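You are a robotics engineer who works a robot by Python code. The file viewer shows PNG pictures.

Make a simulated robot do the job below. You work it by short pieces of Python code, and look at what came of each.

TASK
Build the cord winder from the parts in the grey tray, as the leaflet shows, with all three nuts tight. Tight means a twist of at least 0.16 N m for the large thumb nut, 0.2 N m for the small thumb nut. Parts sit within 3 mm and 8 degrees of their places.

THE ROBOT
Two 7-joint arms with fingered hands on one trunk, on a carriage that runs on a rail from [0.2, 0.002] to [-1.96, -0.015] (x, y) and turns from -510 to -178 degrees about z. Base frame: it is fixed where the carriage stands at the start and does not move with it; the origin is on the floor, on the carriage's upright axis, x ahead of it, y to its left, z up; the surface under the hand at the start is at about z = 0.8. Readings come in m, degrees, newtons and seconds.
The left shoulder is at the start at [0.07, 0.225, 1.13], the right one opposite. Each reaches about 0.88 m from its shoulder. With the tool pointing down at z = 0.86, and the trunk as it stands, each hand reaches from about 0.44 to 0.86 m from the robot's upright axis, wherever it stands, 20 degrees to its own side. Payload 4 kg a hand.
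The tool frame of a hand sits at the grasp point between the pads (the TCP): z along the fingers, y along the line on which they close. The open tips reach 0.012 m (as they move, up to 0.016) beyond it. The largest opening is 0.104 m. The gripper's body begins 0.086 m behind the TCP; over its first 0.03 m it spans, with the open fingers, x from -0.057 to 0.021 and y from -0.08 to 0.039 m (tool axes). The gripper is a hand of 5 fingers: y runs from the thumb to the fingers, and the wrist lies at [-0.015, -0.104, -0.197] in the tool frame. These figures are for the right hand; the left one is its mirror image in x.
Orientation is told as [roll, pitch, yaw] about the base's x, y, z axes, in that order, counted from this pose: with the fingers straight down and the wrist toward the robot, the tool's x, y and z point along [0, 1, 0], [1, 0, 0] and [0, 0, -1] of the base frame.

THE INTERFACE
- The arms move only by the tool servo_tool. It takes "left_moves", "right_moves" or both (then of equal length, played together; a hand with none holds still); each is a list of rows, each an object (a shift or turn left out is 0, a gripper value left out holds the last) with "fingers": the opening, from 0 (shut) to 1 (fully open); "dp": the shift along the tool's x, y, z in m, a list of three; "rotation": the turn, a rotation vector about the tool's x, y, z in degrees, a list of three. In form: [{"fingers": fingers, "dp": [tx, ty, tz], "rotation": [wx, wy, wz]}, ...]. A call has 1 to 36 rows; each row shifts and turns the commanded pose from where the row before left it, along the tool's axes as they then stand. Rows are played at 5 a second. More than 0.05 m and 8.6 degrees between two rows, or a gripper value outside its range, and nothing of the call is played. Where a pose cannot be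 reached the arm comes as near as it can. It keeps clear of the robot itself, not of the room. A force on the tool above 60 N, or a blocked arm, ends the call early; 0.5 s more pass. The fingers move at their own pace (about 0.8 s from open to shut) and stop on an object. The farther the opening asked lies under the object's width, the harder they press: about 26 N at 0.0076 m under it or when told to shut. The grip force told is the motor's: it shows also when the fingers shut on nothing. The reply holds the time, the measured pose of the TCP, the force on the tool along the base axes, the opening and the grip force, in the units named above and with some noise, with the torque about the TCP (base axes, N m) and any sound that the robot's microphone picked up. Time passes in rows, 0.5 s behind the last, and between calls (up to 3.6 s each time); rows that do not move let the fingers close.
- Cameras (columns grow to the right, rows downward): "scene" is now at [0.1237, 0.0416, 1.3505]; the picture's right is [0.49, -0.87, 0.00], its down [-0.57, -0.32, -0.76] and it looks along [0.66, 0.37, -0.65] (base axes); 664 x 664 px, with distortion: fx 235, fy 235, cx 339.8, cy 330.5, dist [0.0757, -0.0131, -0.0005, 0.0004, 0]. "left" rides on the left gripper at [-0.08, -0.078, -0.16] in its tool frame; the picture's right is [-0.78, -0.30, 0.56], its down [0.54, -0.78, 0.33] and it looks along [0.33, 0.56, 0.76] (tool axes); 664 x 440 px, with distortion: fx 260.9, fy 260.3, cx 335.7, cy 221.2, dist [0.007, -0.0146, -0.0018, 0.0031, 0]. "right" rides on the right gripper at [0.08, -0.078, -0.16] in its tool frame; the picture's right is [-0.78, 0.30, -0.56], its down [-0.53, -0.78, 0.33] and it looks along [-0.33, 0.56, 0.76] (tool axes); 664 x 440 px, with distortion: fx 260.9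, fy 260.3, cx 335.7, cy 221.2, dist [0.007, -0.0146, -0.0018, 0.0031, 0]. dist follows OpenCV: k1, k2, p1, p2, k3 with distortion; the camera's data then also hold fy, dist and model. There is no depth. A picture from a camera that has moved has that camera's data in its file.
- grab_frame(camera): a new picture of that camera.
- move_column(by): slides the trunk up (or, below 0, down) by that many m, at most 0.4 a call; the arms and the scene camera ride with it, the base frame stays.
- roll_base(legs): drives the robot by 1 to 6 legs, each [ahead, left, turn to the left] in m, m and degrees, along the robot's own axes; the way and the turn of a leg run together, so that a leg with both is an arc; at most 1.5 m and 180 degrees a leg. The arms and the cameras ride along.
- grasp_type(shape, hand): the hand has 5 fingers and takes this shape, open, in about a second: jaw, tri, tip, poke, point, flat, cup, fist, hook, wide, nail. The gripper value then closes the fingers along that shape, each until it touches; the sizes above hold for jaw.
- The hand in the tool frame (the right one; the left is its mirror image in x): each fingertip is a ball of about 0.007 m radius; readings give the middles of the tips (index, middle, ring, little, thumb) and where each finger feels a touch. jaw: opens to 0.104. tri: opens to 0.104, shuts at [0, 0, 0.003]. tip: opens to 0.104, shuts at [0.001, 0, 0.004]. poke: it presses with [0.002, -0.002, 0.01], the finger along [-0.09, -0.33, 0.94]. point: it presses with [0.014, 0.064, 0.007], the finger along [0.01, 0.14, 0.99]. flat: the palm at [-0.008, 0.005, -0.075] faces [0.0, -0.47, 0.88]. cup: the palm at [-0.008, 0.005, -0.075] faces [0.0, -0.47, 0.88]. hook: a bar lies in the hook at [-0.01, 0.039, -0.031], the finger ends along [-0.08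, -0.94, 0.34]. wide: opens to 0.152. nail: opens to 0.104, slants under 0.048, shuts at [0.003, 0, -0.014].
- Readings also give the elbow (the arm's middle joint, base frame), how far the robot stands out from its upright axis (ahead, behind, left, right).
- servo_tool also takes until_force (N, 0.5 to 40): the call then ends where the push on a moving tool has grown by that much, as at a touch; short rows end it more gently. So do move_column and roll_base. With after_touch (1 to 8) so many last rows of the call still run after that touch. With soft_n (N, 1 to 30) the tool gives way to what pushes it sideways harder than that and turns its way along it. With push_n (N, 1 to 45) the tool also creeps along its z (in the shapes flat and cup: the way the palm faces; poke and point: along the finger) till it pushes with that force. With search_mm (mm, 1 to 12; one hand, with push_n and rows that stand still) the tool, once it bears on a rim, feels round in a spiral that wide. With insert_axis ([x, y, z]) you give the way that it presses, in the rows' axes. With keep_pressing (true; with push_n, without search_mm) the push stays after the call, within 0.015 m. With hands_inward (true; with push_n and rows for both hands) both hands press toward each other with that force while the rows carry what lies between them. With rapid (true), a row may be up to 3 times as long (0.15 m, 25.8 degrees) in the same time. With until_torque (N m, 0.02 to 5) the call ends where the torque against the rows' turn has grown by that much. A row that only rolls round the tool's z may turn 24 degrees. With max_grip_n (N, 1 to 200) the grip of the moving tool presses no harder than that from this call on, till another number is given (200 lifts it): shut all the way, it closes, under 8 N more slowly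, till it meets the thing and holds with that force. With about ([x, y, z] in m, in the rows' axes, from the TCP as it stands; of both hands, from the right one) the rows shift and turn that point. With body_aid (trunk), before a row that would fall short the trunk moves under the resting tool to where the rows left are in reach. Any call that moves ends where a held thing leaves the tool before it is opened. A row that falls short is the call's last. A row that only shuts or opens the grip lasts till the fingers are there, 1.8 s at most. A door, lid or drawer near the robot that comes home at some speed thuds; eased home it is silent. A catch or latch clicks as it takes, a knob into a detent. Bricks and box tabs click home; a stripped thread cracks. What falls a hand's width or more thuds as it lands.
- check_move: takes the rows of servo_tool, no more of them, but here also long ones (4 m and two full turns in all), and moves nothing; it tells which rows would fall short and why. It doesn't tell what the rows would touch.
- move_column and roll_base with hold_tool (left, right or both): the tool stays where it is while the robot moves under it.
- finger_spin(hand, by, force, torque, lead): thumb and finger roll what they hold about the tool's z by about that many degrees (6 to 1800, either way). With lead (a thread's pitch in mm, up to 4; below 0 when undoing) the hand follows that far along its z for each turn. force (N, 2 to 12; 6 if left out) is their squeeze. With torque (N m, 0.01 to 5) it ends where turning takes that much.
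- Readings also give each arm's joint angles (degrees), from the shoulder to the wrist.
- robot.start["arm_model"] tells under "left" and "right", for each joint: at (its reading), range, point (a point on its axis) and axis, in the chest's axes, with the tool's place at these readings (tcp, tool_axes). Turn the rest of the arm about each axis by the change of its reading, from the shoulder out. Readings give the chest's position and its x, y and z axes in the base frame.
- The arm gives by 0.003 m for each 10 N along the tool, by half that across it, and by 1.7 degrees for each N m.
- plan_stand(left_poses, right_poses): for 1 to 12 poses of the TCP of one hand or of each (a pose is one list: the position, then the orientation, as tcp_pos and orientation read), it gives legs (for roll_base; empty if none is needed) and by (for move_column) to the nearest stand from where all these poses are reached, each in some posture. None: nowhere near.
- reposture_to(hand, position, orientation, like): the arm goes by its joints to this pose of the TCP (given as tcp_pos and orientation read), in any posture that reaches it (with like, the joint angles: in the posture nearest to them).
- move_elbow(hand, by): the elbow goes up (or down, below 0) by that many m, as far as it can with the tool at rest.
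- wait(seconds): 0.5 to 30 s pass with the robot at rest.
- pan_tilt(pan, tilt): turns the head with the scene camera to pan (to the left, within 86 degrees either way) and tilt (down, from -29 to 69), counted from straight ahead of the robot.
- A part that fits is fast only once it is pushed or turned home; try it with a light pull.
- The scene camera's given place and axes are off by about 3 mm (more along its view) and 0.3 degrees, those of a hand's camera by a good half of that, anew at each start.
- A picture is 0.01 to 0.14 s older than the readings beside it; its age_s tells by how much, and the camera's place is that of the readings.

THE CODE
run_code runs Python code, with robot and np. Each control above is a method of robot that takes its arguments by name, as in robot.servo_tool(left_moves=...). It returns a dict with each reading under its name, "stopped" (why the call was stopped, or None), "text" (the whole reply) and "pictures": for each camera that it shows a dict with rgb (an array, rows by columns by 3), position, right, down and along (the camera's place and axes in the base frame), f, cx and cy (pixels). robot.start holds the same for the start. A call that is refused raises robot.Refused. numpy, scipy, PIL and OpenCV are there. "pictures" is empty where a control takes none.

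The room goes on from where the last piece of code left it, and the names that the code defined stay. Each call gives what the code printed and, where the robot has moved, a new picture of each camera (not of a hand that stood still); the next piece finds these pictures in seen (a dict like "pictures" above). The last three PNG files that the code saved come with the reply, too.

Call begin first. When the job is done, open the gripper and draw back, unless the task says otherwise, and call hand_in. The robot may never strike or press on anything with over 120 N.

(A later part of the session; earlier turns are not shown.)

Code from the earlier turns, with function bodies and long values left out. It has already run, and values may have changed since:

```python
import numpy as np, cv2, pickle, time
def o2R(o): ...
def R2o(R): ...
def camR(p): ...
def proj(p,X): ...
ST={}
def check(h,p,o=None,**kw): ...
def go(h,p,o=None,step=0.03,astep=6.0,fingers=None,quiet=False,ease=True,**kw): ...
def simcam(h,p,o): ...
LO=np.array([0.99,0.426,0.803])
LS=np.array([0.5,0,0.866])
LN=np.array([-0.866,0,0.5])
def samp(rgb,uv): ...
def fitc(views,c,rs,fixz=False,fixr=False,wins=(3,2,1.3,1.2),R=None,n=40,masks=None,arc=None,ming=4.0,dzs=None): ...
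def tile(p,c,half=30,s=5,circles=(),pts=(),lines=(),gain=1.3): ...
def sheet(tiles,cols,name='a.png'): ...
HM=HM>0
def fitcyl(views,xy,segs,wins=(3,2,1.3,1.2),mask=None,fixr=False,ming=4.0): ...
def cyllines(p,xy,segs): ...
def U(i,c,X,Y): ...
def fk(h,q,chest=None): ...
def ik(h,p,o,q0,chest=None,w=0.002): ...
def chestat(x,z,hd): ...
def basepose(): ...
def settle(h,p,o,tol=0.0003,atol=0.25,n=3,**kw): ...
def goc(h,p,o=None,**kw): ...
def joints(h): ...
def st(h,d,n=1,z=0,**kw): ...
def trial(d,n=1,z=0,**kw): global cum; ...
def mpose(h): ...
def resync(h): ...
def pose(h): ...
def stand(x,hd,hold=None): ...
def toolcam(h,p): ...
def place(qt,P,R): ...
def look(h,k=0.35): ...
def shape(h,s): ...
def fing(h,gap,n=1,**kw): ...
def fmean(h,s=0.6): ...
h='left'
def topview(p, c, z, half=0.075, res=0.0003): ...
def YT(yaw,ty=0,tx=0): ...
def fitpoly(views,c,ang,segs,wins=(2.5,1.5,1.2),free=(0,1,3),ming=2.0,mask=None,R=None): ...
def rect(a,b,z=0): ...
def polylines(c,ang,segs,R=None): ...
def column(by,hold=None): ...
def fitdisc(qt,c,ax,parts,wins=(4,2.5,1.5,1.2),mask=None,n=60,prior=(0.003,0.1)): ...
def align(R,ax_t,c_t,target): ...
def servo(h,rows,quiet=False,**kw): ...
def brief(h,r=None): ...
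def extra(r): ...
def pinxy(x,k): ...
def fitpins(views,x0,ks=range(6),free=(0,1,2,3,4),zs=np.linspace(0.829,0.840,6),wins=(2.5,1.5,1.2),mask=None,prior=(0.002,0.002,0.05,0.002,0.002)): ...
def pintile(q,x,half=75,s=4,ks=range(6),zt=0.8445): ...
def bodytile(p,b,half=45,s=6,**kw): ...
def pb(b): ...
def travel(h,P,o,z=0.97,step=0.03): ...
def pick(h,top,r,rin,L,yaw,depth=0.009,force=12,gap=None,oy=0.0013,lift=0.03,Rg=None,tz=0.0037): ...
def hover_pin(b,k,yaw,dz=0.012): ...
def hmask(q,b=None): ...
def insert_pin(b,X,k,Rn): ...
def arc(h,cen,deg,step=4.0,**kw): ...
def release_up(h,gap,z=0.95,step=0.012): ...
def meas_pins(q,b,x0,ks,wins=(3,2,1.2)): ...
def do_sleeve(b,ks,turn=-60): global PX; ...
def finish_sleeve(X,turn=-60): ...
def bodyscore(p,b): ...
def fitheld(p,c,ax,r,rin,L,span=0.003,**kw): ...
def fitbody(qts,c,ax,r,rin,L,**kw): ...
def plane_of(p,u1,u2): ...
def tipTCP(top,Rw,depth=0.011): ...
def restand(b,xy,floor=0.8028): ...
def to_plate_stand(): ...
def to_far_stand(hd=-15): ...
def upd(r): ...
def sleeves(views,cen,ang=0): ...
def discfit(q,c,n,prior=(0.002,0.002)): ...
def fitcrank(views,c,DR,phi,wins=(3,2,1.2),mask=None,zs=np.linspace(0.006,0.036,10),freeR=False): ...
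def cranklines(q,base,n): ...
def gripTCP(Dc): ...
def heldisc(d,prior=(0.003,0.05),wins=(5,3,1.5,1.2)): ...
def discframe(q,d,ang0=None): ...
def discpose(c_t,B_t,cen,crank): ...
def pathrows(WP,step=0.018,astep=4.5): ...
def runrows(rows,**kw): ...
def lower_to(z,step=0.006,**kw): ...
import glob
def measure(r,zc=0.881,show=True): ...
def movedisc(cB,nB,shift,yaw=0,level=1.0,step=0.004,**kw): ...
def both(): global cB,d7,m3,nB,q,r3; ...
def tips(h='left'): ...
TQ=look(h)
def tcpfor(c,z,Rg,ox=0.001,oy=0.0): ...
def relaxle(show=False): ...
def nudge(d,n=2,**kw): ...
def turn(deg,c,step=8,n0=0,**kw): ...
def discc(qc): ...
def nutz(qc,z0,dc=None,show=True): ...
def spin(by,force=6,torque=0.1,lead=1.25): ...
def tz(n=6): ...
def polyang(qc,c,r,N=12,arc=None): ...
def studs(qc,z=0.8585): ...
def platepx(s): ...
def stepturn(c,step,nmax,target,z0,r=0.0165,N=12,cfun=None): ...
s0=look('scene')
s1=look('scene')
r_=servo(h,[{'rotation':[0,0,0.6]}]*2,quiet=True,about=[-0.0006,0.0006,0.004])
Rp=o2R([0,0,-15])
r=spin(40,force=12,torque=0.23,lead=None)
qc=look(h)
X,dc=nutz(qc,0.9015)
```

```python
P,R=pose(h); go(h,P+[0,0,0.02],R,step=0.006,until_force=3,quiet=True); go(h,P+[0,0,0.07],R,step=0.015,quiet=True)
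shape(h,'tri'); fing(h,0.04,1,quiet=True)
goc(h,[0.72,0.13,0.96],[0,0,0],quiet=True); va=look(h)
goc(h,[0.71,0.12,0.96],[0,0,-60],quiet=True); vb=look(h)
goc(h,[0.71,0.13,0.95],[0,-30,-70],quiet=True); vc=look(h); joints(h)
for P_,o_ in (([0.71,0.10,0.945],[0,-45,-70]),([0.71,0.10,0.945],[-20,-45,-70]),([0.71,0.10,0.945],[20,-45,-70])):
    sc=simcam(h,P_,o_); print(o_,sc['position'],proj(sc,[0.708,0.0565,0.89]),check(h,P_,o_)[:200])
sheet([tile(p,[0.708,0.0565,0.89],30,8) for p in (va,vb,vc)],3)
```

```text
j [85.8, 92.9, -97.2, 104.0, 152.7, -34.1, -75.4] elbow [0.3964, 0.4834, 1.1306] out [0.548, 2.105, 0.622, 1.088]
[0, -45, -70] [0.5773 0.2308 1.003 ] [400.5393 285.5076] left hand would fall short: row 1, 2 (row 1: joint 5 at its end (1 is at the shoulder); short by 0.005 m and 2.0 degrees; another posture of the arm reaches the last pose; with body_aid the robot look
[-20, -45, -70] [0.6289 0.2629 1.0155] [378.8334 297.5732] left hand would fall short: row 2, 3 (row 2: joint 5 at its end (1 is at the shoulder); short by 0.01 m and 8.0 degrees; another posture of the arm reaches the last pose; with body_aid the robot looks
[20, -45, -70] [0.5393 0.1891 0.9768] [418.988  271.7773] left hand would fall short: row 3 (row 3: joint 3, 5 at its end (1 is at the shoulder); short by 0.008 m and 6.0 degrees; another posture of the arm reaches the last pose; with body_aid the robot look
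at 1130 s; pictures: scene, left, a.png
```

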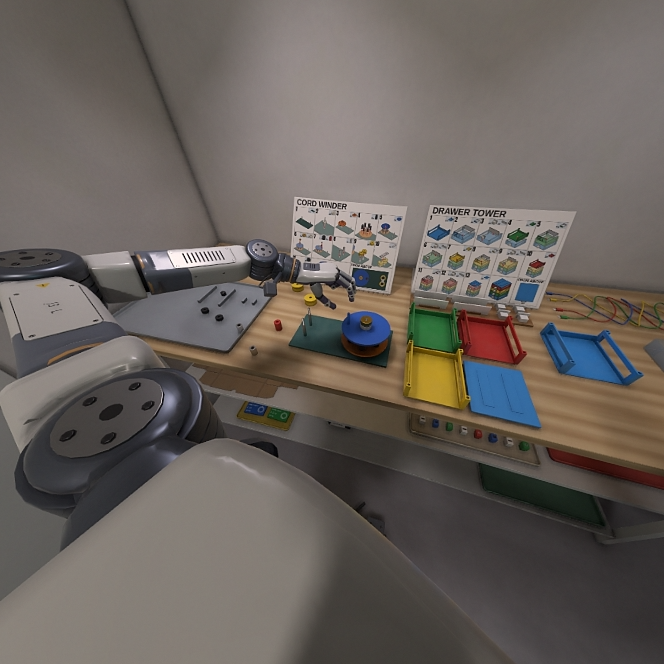

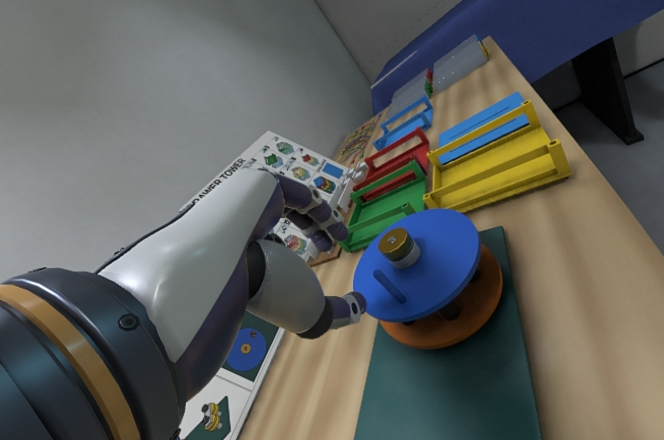

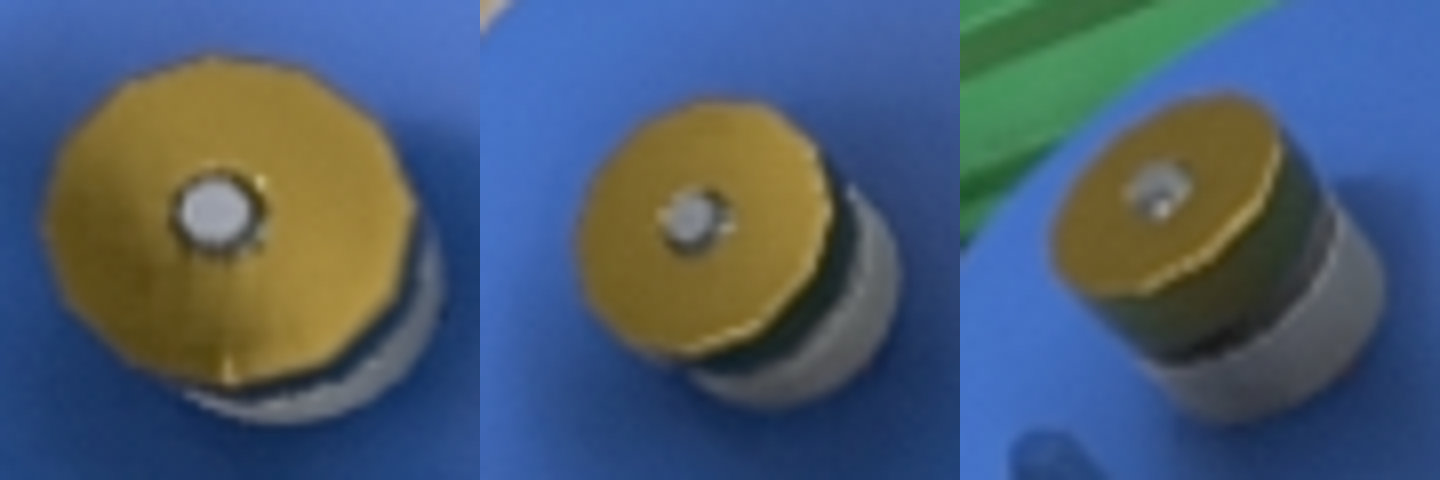

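```python
NV=[va,vb,vc]
top_=fitc(NV,[0.708,0.057,0.9015],[0.0165],n=48); print('nut top',top_)
for p in NV:
    dc=discc(p); v=p['position']-dc; az=np.degrees(np.arctan2(v[1],v[0])); print('disc',dc)
dc=discc(vc); v=vc['position']-dc; az=np.degrees(np.arctan2(v[1],v[0]))
tc=fitc([vc],[dc[0],dc[1],0.9015],[0.0165],fixr=True,n=48); print(tc)
c0=tc[0]
# profile along the facing generatrix
zs=np.arange(0.868,0.906,0.0005)
for rr in (0.0163,):
    prof=np.mean([samp(vc['rgb'],proj(vc,np.c_[c0[0]+rr*np.cos(np.radians(a))+0*zs,c0[1]+rr*np.sin(np.radians(a))+0*zs,zs])) for a in np.linspace(az-40,az+40,17)],0)
    for z,p_ in zip(zs,prof): print(round((z-c0[2])*1000,1),p_.round(0))
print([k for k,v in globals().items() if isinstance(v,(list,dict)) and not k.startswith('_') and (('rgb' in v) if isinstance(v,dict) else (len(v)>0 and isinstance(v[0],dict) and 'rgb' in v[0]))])
print(LO,LS,LN); print(glob.glob('*.png'),glob.glob('*.pkl'))
```

```text
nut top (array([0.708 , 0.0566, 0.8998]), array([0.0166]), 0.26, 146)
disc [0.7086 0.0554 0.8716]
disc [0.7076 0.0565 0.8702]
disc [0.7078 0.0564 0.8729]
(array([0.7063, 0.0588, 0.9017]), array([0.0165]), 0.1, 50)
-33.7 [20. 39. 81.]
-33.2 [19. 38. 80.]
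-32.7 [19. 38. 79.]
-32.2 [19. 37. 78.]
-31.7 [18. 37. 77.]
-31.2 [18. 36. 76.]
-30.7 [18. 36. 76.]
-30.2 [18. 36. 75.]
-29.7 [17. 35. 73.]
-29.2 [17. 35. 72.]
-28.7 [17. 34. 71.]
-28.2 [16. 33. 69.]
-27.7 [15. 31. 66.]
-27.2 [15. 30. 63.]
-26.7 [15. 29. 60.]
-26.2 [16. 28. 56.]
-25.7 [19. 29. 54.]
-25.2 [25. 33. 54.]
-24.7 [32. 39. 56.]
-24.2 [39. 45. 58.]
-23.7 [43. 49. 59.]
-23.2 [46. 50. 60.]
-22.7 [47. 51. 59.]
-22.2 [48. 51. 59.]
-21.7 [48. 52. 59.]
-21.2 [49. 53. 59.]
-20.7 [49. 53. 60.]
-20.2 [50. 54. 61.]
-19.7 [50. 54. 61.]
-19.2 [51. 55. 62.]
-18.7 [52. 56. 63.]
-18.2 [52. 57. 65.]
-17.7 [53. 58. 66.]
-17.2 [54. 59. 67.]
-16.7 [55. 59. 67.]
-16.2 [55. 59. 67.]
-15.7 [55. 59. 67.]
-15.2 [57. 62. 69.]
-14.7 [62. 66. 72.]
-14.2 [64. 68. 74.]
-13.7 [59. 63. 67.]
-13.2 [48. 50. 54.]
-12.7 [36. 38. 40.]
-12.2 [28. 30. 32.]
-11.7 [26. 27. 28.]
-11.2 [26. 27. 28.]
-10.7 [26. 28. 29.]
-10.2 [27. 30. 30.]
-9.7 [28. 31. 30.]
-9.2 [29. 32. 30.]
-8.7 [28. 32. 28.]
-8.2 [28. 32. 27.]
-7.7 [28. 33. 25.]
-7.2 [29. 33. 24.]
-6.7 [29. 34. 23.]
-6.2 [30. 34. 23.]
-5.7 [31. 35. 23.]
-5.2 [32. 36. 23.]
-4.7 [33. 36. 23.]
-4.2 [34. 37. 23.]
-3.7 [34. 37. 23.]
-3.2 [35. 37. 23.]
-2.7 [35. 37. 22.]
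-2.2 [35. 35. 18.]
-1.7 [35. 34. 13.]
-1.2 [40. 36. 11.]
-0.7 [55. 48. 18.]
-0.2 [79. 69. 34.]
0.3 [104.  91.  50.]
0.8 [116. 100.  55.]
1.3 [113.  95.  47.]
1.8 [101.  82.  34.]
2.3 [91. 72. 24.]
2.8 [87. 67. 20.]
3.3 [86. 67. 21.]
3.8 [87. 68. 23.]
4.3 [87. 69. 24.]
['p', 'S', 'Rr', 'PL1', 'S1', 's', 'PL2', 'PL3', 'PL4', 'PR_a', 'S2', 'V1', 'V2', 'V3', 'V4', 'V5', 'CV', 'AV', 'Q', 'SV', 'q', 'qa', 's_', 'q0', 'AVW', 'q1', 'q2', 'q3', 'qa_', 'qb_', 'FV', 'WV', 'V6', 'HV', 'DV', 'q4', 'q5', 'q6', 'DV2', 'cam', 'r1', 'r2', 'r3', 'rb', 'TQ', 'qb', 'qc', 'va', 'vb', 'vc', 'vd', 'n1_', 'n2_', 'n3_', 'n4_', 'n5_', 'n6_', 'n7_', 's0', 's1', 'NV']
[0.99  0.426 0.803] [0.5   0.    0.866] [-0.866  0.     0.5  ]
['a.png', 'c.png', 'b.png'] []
at 1130 s; pictures: none, as the robot has not moved
```

```python
goc(h,[0.71,0.17,0.97],[0,0,-50],quiet=True)
PV=[]
for P_,yaw in (([0.72,0.25,0.94],-40),([0.74,0.30,0.93],0),([0.71,0.36,0.90],20),([0.70,0.36,0.90],-50),([0.63,0.40,0.91],-30),([0.65,0.44,0.91],30),([0.77,0.38,0.93],10)):
    goc(h,P_,[0,0,yaw],quiet=True); PV.append(look(h))
brief(h); joints(h)
sheet([topview(p,[0.74,0.33],0.825,0.2,0.0008) for p in PV[:6]],3)
sheet([p['rgb'] for p in PV[:6]],2,'b.png')
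```

```text
L t 1148.0 pos [0.7707, 0.3801, 0.9291] ori [0.1, 0.4, 9.9] F [0.0, 0.3, 0.2] T [0.0, -0.02, 0.0] gap 0.0395 grip 0.1
   j [75.6, 98.0, -78.5, 98.0, 67.7, -58.0, 42.5] elbow [0.3681, 0.4953, 1.1443] out [0.51, 2.105, 0.695, 1.088]
at 1148 s; pictures: scene, left, a.png, b.png
```

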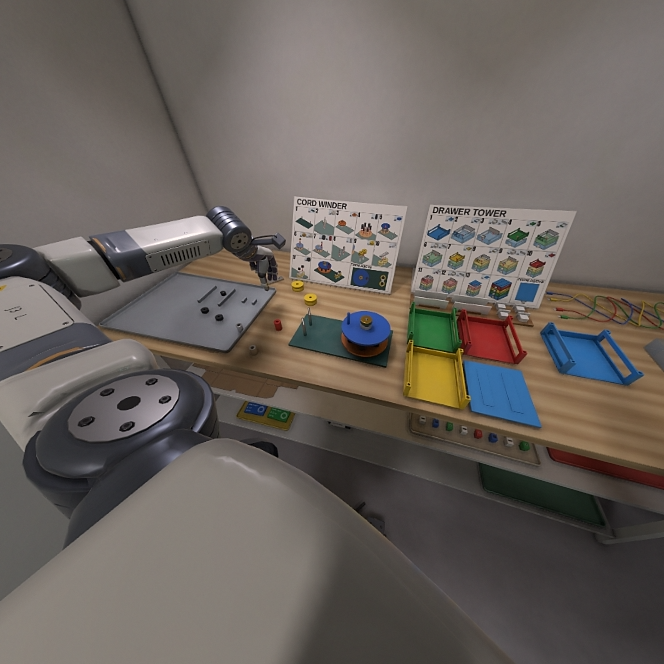

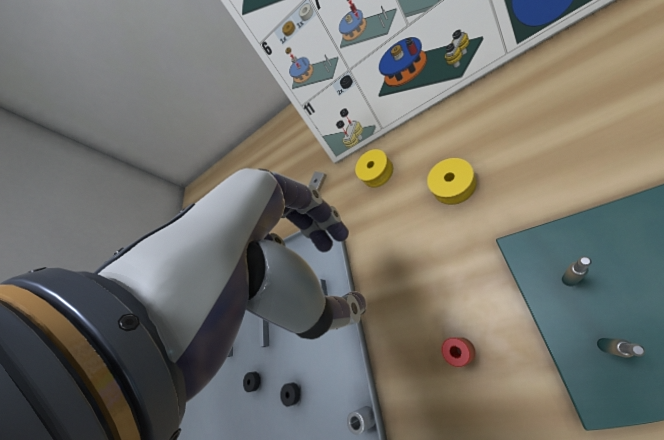

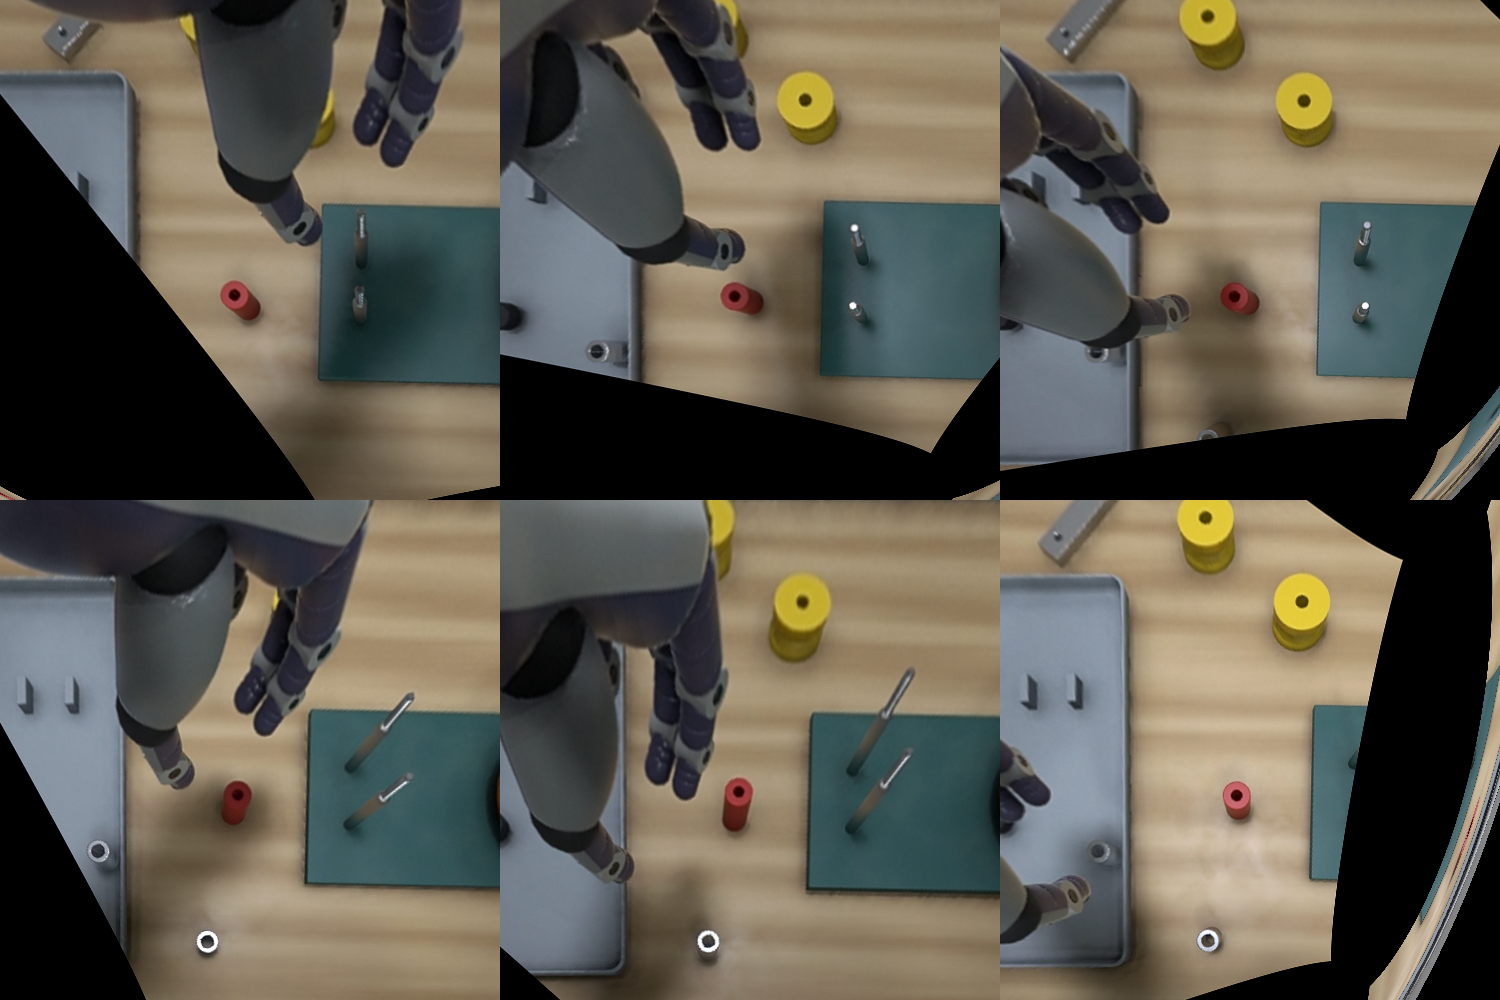

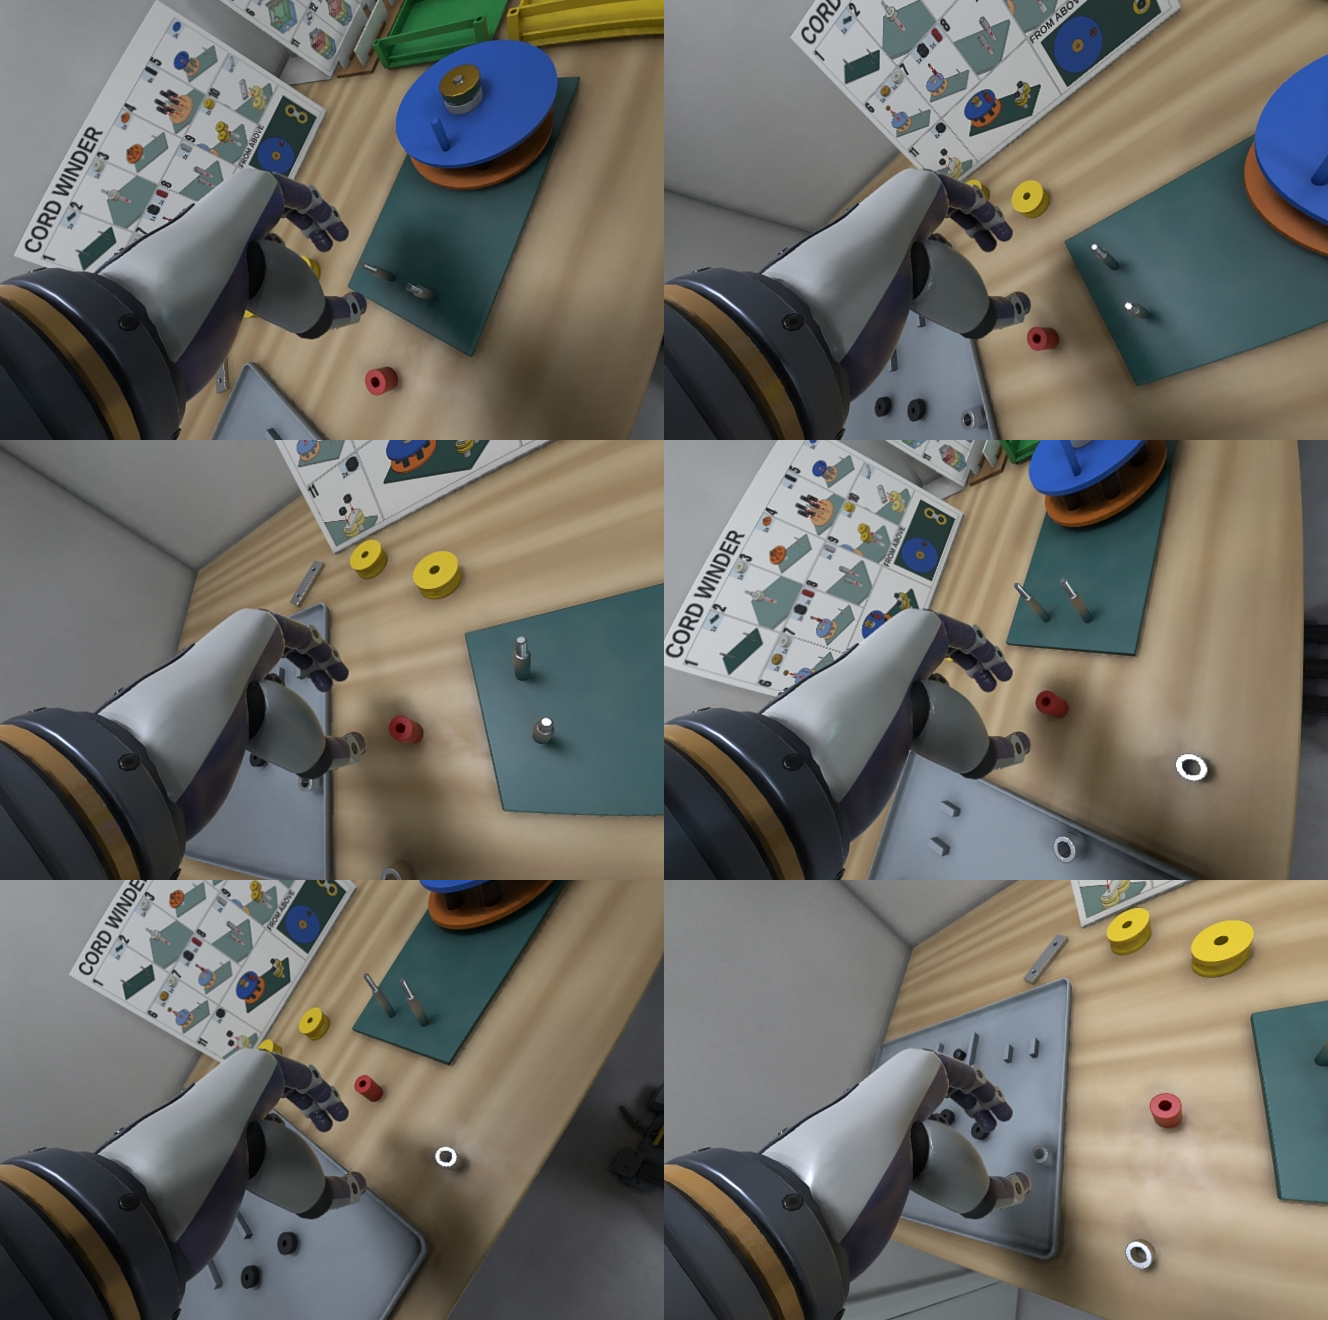

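```python
def vis(views,X,m=15):
    o=[]
    for p in views:
        u=proj(p,X); c=(np.array(X)-p['position'])@camR(p)
        if c[2]>0.05 and abs(c[0]/c[2])<1.4 and abs(c[1]/c[2])<1 and m<u[0]<664-m and m<u[1]<440-m and not HM[int(u[1]),int(u[0])]: o.append(p)
    return o
def tv(u,v): return [0.94-v*0.0008,0.53-u*0.0008]
OBJ={}
T_=[]
for name,c,rs in (('red',tv(237,296)+[0.829],[0.011,0.0043]),('sp1',[0.6586,0.450,0.826],[0.0085,0.0053]),('sp2',tv(208,441)+[0.822],[0.0085,0.0053]),('pu1',tv(303,101)+[0.821],[0.023,0.0053]),('pu2',[0.9337,0.366,0.820],[0.023,0.0053])):
    V=vis(PV+[TQ],c); f=fitc(V,c,rs,wins=(4,3,2,1.3,1.2)); OBJ[name]=f; print(name,len(V),f)
    V.sort(key=lambda p:np.linalg.norm(p['position']-f[0]))
    T_+=[tile(p,f[0]-[0,0,0.01],32,5,circles=[(f[0],r) for r in f[1]]+[(np.r_[f[0][:2],0.8028 if name=='sp1' else 0.7988],f[1][0])]) for p in (V+V)[:4]]
sheet(T_,4)
```

```text
red 8 (array([0.7022, 0.3406, 0.8309]), array([0.0107, 0.0044]), 0.27, 633)
sp1 5 (array([0.6588, 0.4502, 0.8253]), array([0.0074, 0.0053]), 0.46, 304)
sp2 4 (array([0.5873, 0.3639, 0.825 ]), array([0.0085, 0.0053]), 0.33, 322)
pu1 6 (array([0.864 , 0.2877, 0.8202]), array([0.023 , 0.0052]), 0.21, 483)
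pu2 4 (array([0.9334, 0.3667, 0.8195]), array([0.023 , 0.0052]), 0.15, 323)
at 1148 s; pictures: a.png
```

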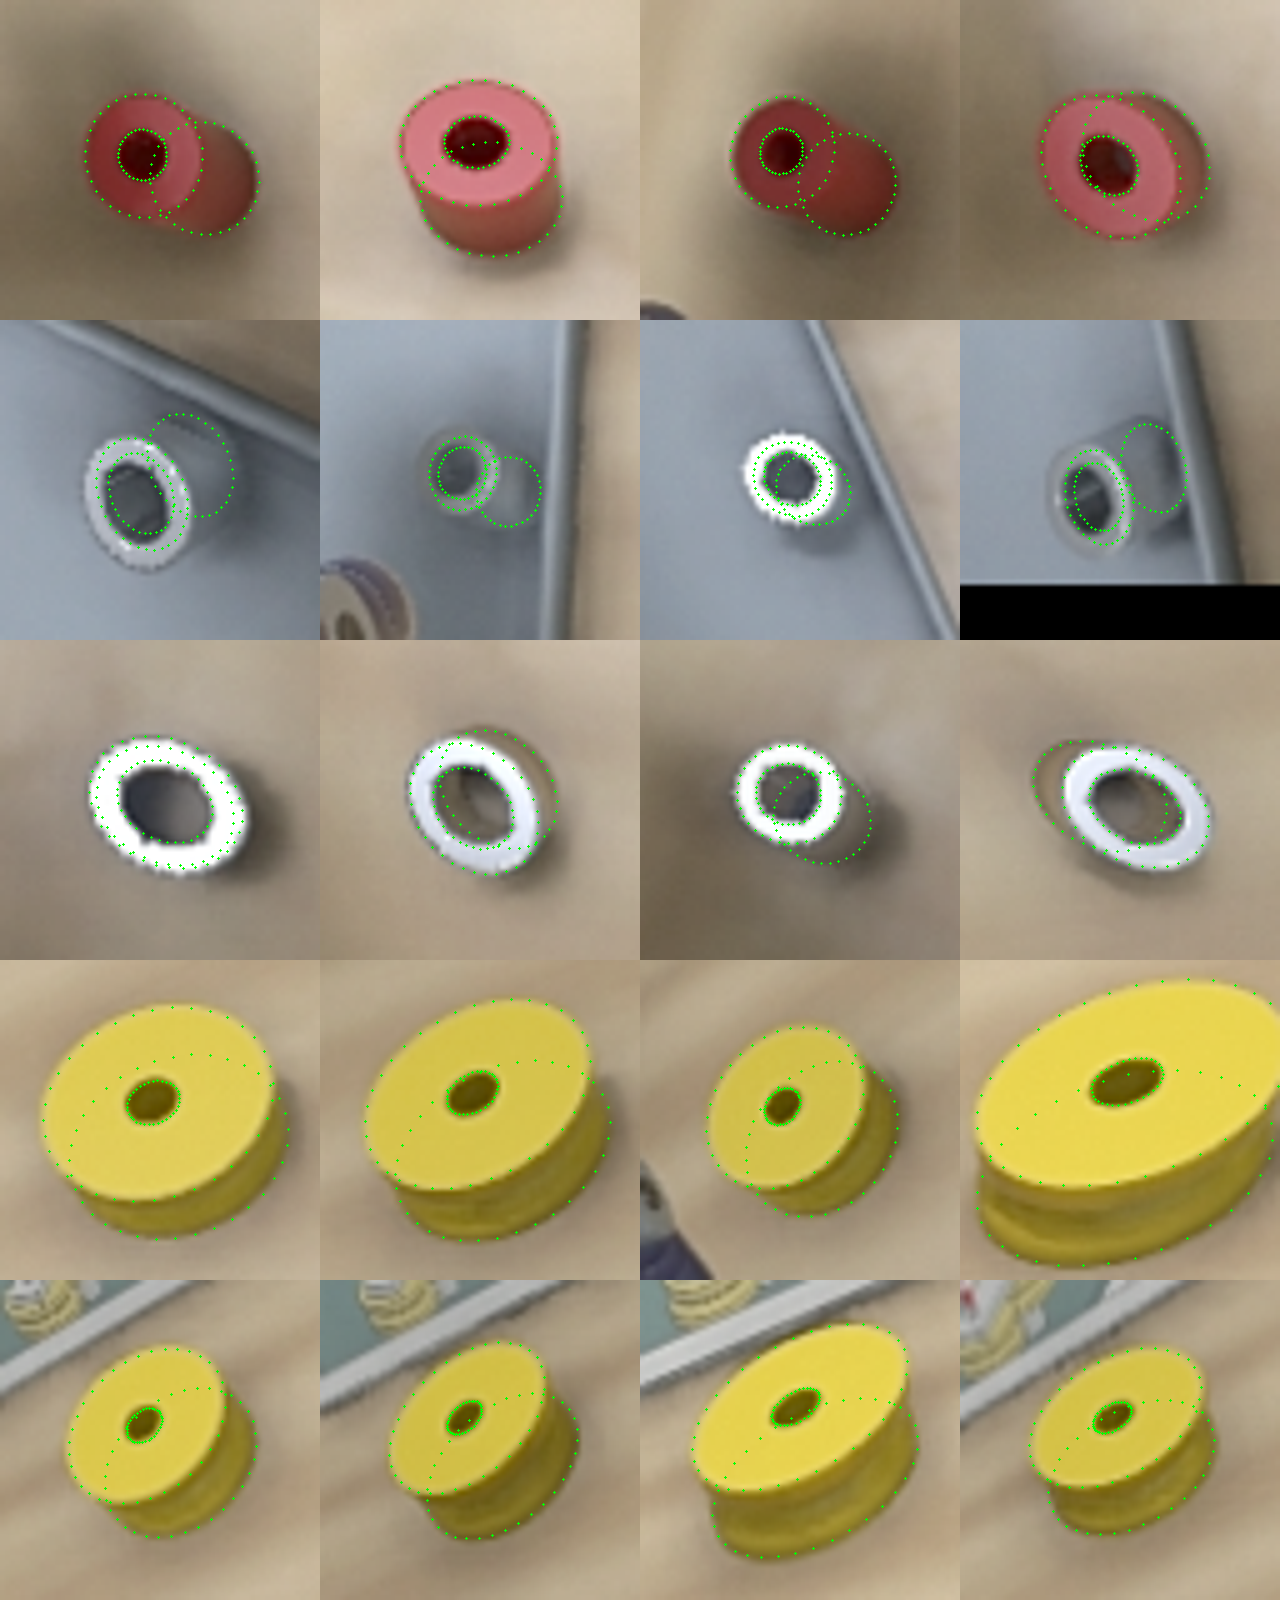

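```python
CRV=[va,vb,vc,PV[0]]
cp=fitcyl(CRV,[0.7068,0.1085],[(0.004,0.878,0.905)],wins=(4,3,2,1.3),mask=HM,ming=2.0); print(cp)
ct=fitc(CRV,np.r_[cp[0],0.912],[0.0036],wins=(3,2,1.3),ming=2.0,masks=[HM]*4); print(ct)
sheet([tile(p,np.r_[cp[0],0.895],36,7,lines=cyllines(p,cp[0],[(cp[1][0],0.8725,ct[0][2])]),circles=[(ct[0],ct[1][0])],gain=1.6) for p in CRV],2,'b.png')
br=pick(h,OBJ['red'][0],0.0107,0.0044,0.032,-10,depth=0.010,force=9,lift=0.03)
```

```text
(array([0.707 , 0.1079]), array([0.0038]), 0.19, 83)
(array([0.706 , 0.1083, 0.9145]), array([0.0031]), 0.16, 146)
L t 1153.5 pos [0.7002, 0.3398, 0.8748] ori [0.1, 0.2, -10.0] F [0.9, -0.4, 0.3] T [-0.01, -0.03, -0.02] gap 0.0395 grip 0.0
   j [74.7, 106.4, -89.6, 110.8, 71.0, -41.2, 29.4] elbow [0.3197, 0.5058, 1.1548] out [0.489, 2.105, 0.631, 1.088]
  top [701.83 340.78 830.89] bot [701.84 340.77 798.89] tilt [-0.01  0.02] 0.06
  top [702.57 340.57 830.89] bot [702.57 340.56 798.89] tilt [0. 0.] 0.09
L t 1159.6 pos [0.7011, 0.3422, 0.825] ori [0.1, 0.2, -10.0] F [-0.2, 0.2, -0.7] T [0.01, 0.02, -0.01] gap 0.0153 grip 6.9
  touch [[-0.0059, 0.0109, 0.0045], [0.0054, 0.0102, 0.0038], None, None, [-0.0009, -0.0089, 0.0031]]
  top [-1.41  1.45 -6.23] bot [-0.93  0.65 25.76] tilt [-0.85  1.43] 0.09
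L t 1161.6 pos [0.7003, 0.3396, 0.8559] ori [0.1, 0.2, -10.0] F [-0.1, -0.5, 0.1] T [0.01, 0.02, -0.02] gap 0.0149 grip 6.7
  top [-1.49  1.37 -6.22] bot [-0.66  0.65 25.76] tilt [-1.48  1.28] 0.13
at 1162 s; pictures: scene, left, b.png, a.png
```

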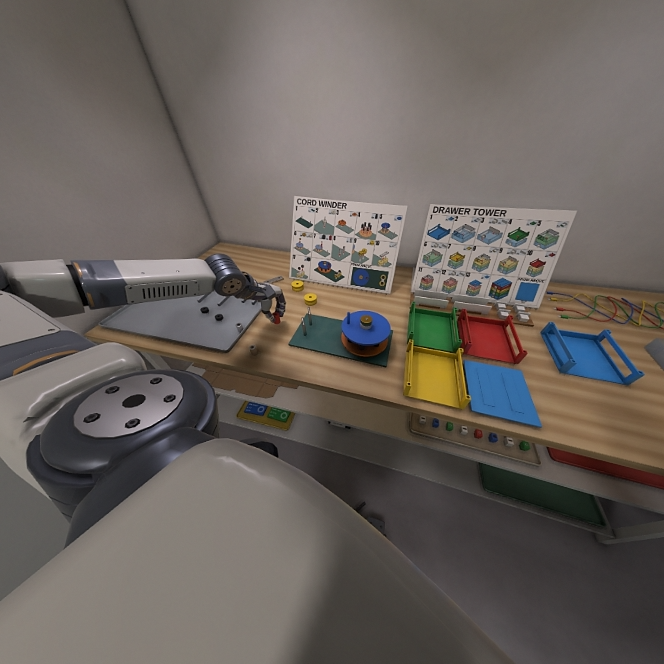

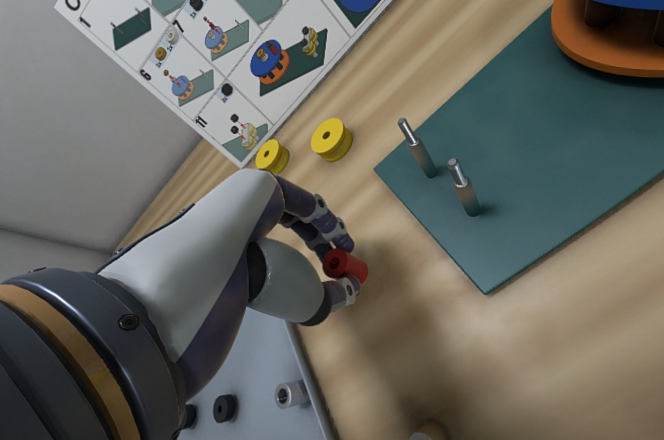

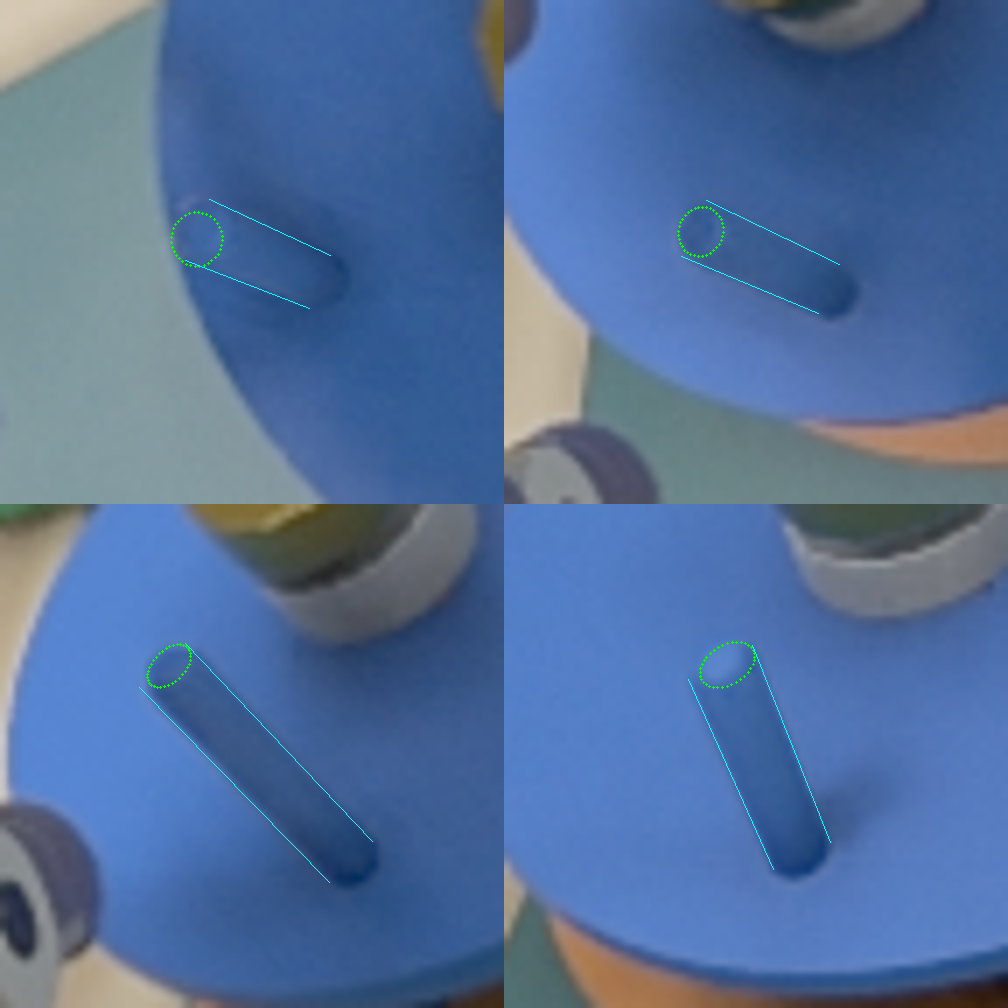

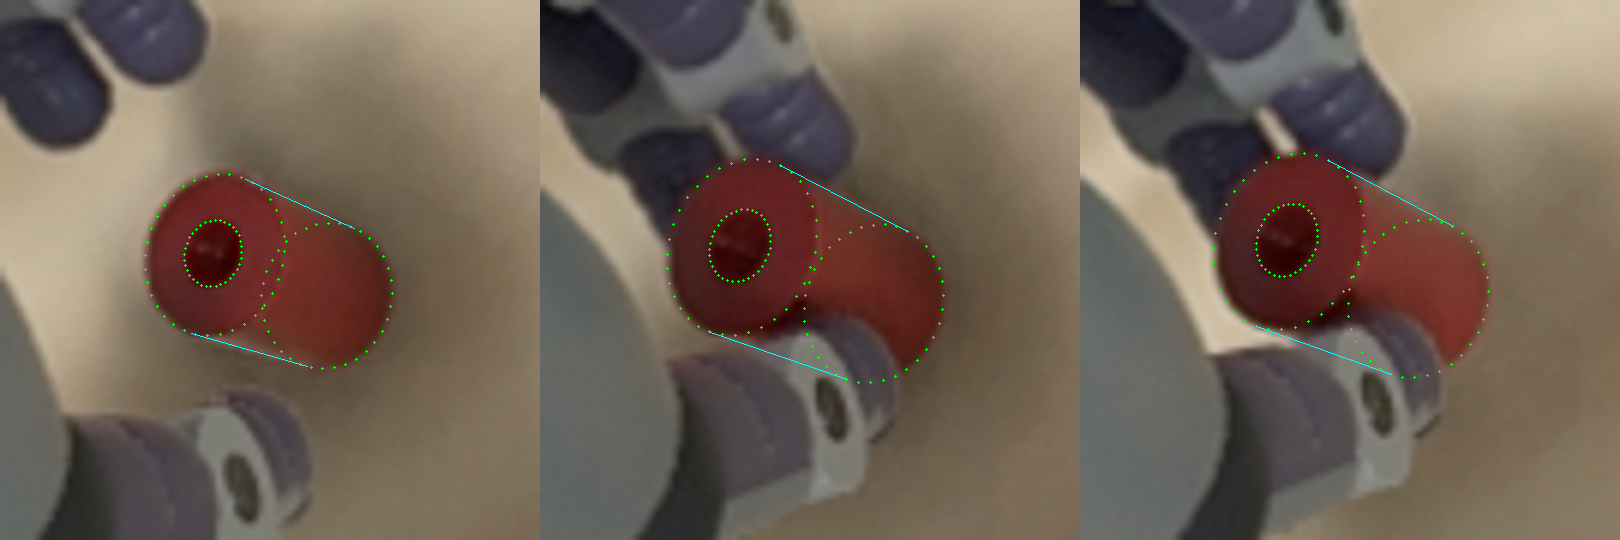

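```python
CP=np.array([0.7068,0.1081]); Rp=o2R([0,0,-10])
P,R=pose(h); goc(h,[P[0],P[1],0.97],R,step=0.02,quiet=True)
Pn,Rn=align(Rp,br['ax'],br['bot'],np.r_[CP,0.945]); goc(h,Pn,Rn,step=0.025,quiet=True); qa=look(h)
br2=fitbody(qa['tool'],br['c'],br['ax'],0.0107,0.0044,0.032); pb(br2)
Pn,Rn=align(Rp,br2['ax'],br2['bot'],np.r_[CP,0.921]); goc(h,Pn,Rn,step=0.008); qb=look(h)
br3=fitbody(qb['tool'],br2['c'],br2['ax'],0.0107,0.0044,0.032); pb(br3)
for p in (qa,qb):
    dc=discc(p); print('disc',dc,'pin exp',dc[:2]+[-0.0012,0.0518],'sleeve bot',p['tcp']+p['Rt']@br3['bot'])
pe=dc[:2]+[-0.0012,0.0518]
sheet([tile(p,np.r_[pe,0.91],45,7,lines=cyllines(p,discc(p)[:2]+[-0.0012,0.0518],[(0.004,0.8725,0.913)]),gain=1.6) for p in (qa,qb)]+[bodytile(qb['tool'],br3,45,7)],3)
```

```text
top [-1.62  1.48 -6.23] bot [-1.06  0.93 25.76] tilt [-1.01  0.97] 0.07
L t 1168.3 pos [0.7056, 0.11, 0.9484] ori [-0.8, -1.4, -10.0] F [0.2, -0.4, 0.2] T [0.0, 0.05, -0.01] gap 0.0149 grip 6.7
  top [-1.63  1.5  -6.23] bot [-1.04  0.9  25.75] tilt [-1.06  1.07] 0.07
disc [0.7089 0.056  0.8718] pin exp [0.7077 0.1078] sleeve bot [0.7063 0.1074 0.9448]
disc [0.7085 0.0561 0.8718] pin exp [0.7073 0.1079] sleeve bot [0.7068 0.108  0.9216]
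at 1168 s; pictures: scene, left, a.png
```

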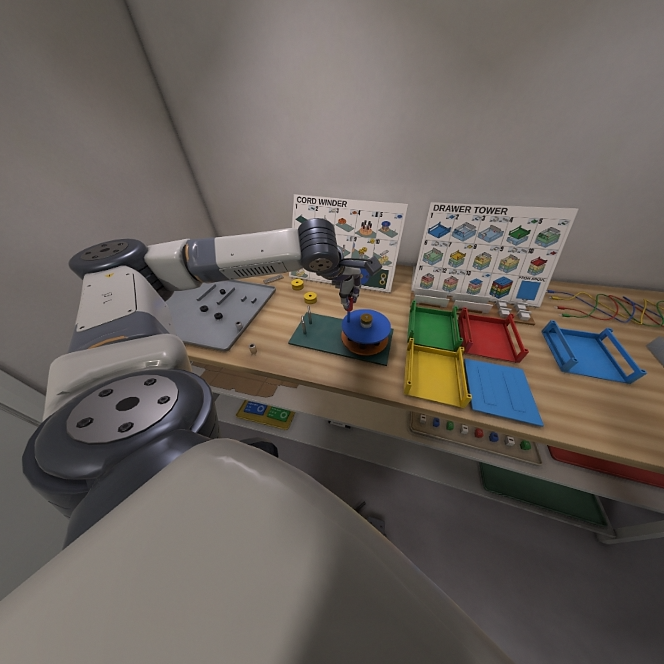

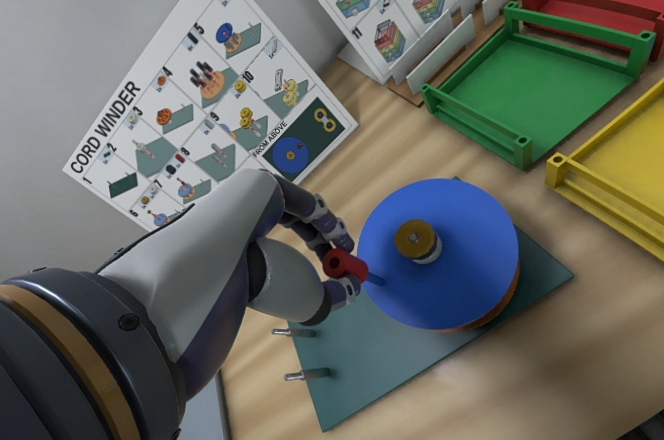

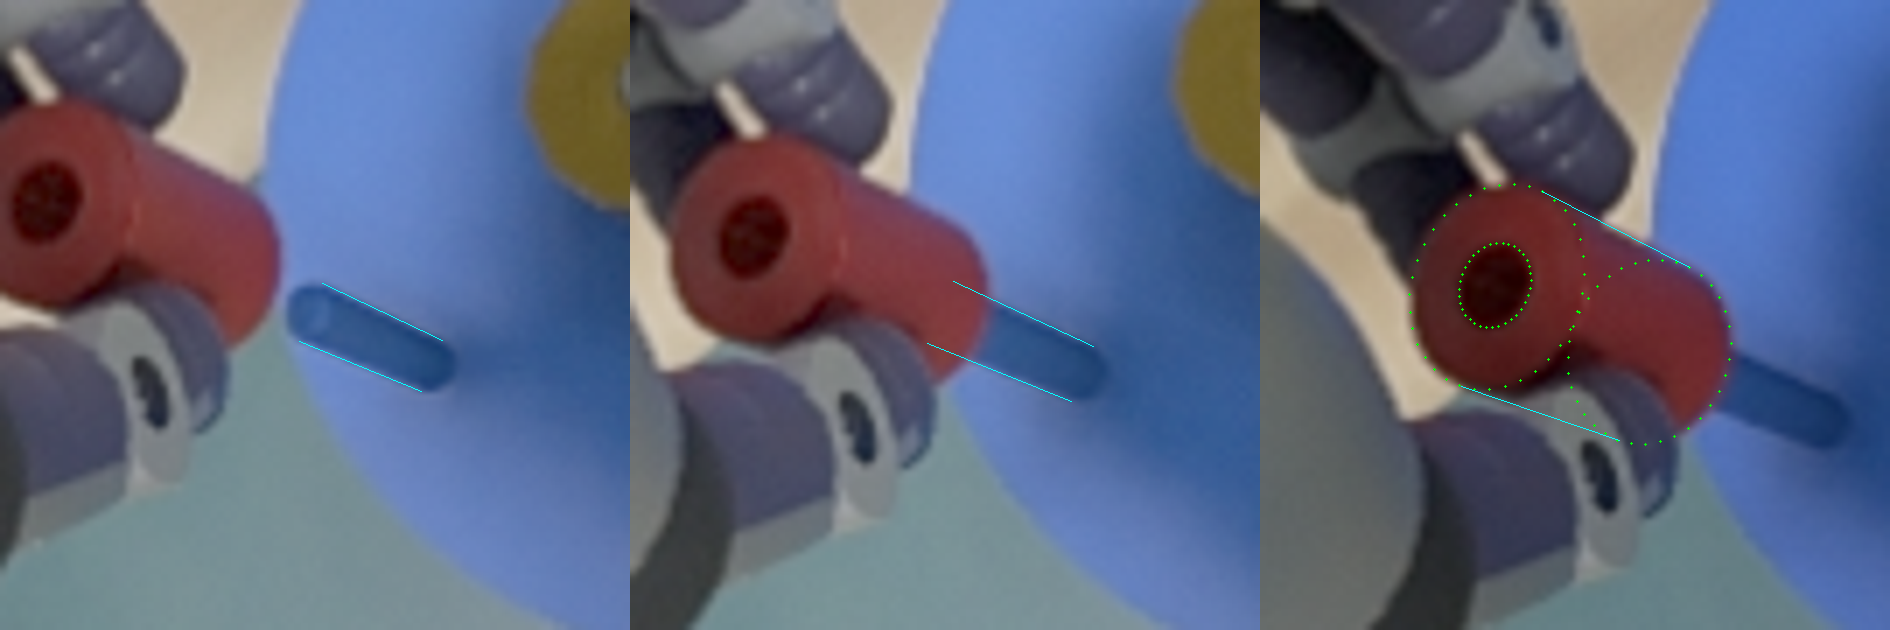

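```python
Pn,Rn=align(pose(h)[1],br3['ax'],br3['bot'],[0.7073,0.1079,0.905]); r=go(h,Pn,Rn,step=0.003,until_force=2.5)
if not r['stopped']:
    Pn,Rn=align(pose(h)[1],br3['ax'],br3['bot'],[0.7073,0.1079,0.872]); r=go(h,Pn,Rn,step=0.004,until_force=2.5)
qb=look(h); br4=fitbody(qb['tool'],br3['c'],br3['ax'],0.0107,0.0044,0.032); pb(br4); print(qb['tcp']+qb['Rt']@br4['bot'],discc(qb))
sheet([bodytile(qb['tool'],br4,55,7)],1)
```

```text
L t 1170.5 pos [0.7065, 0.1101, 0.9289] ori [-0.8, -1.4, -10.0] F [0.2, 0.2, -1.7] T [-0.01, 0.02, -0.02] gap 0.0149 grip 6.4
L t 1173.1 pos [0.7051, 0.1086, 0.899] ori [-0.8, -1.4, -10.0] F [-0.2, 0.5, 0.2] T [0.01, 0.02, 0.02] gap 0.0143 grip 6.0
  top [-1.44  1.33 -6.25] bot [-0.73  0.65 25.73] tilt [-1.28  1.21] 0.08
[0.7066 0.1079 0.8722] [0.7086 0.0566 0.871 ]
at 1173 s; pictures: scene, left, a.png
```

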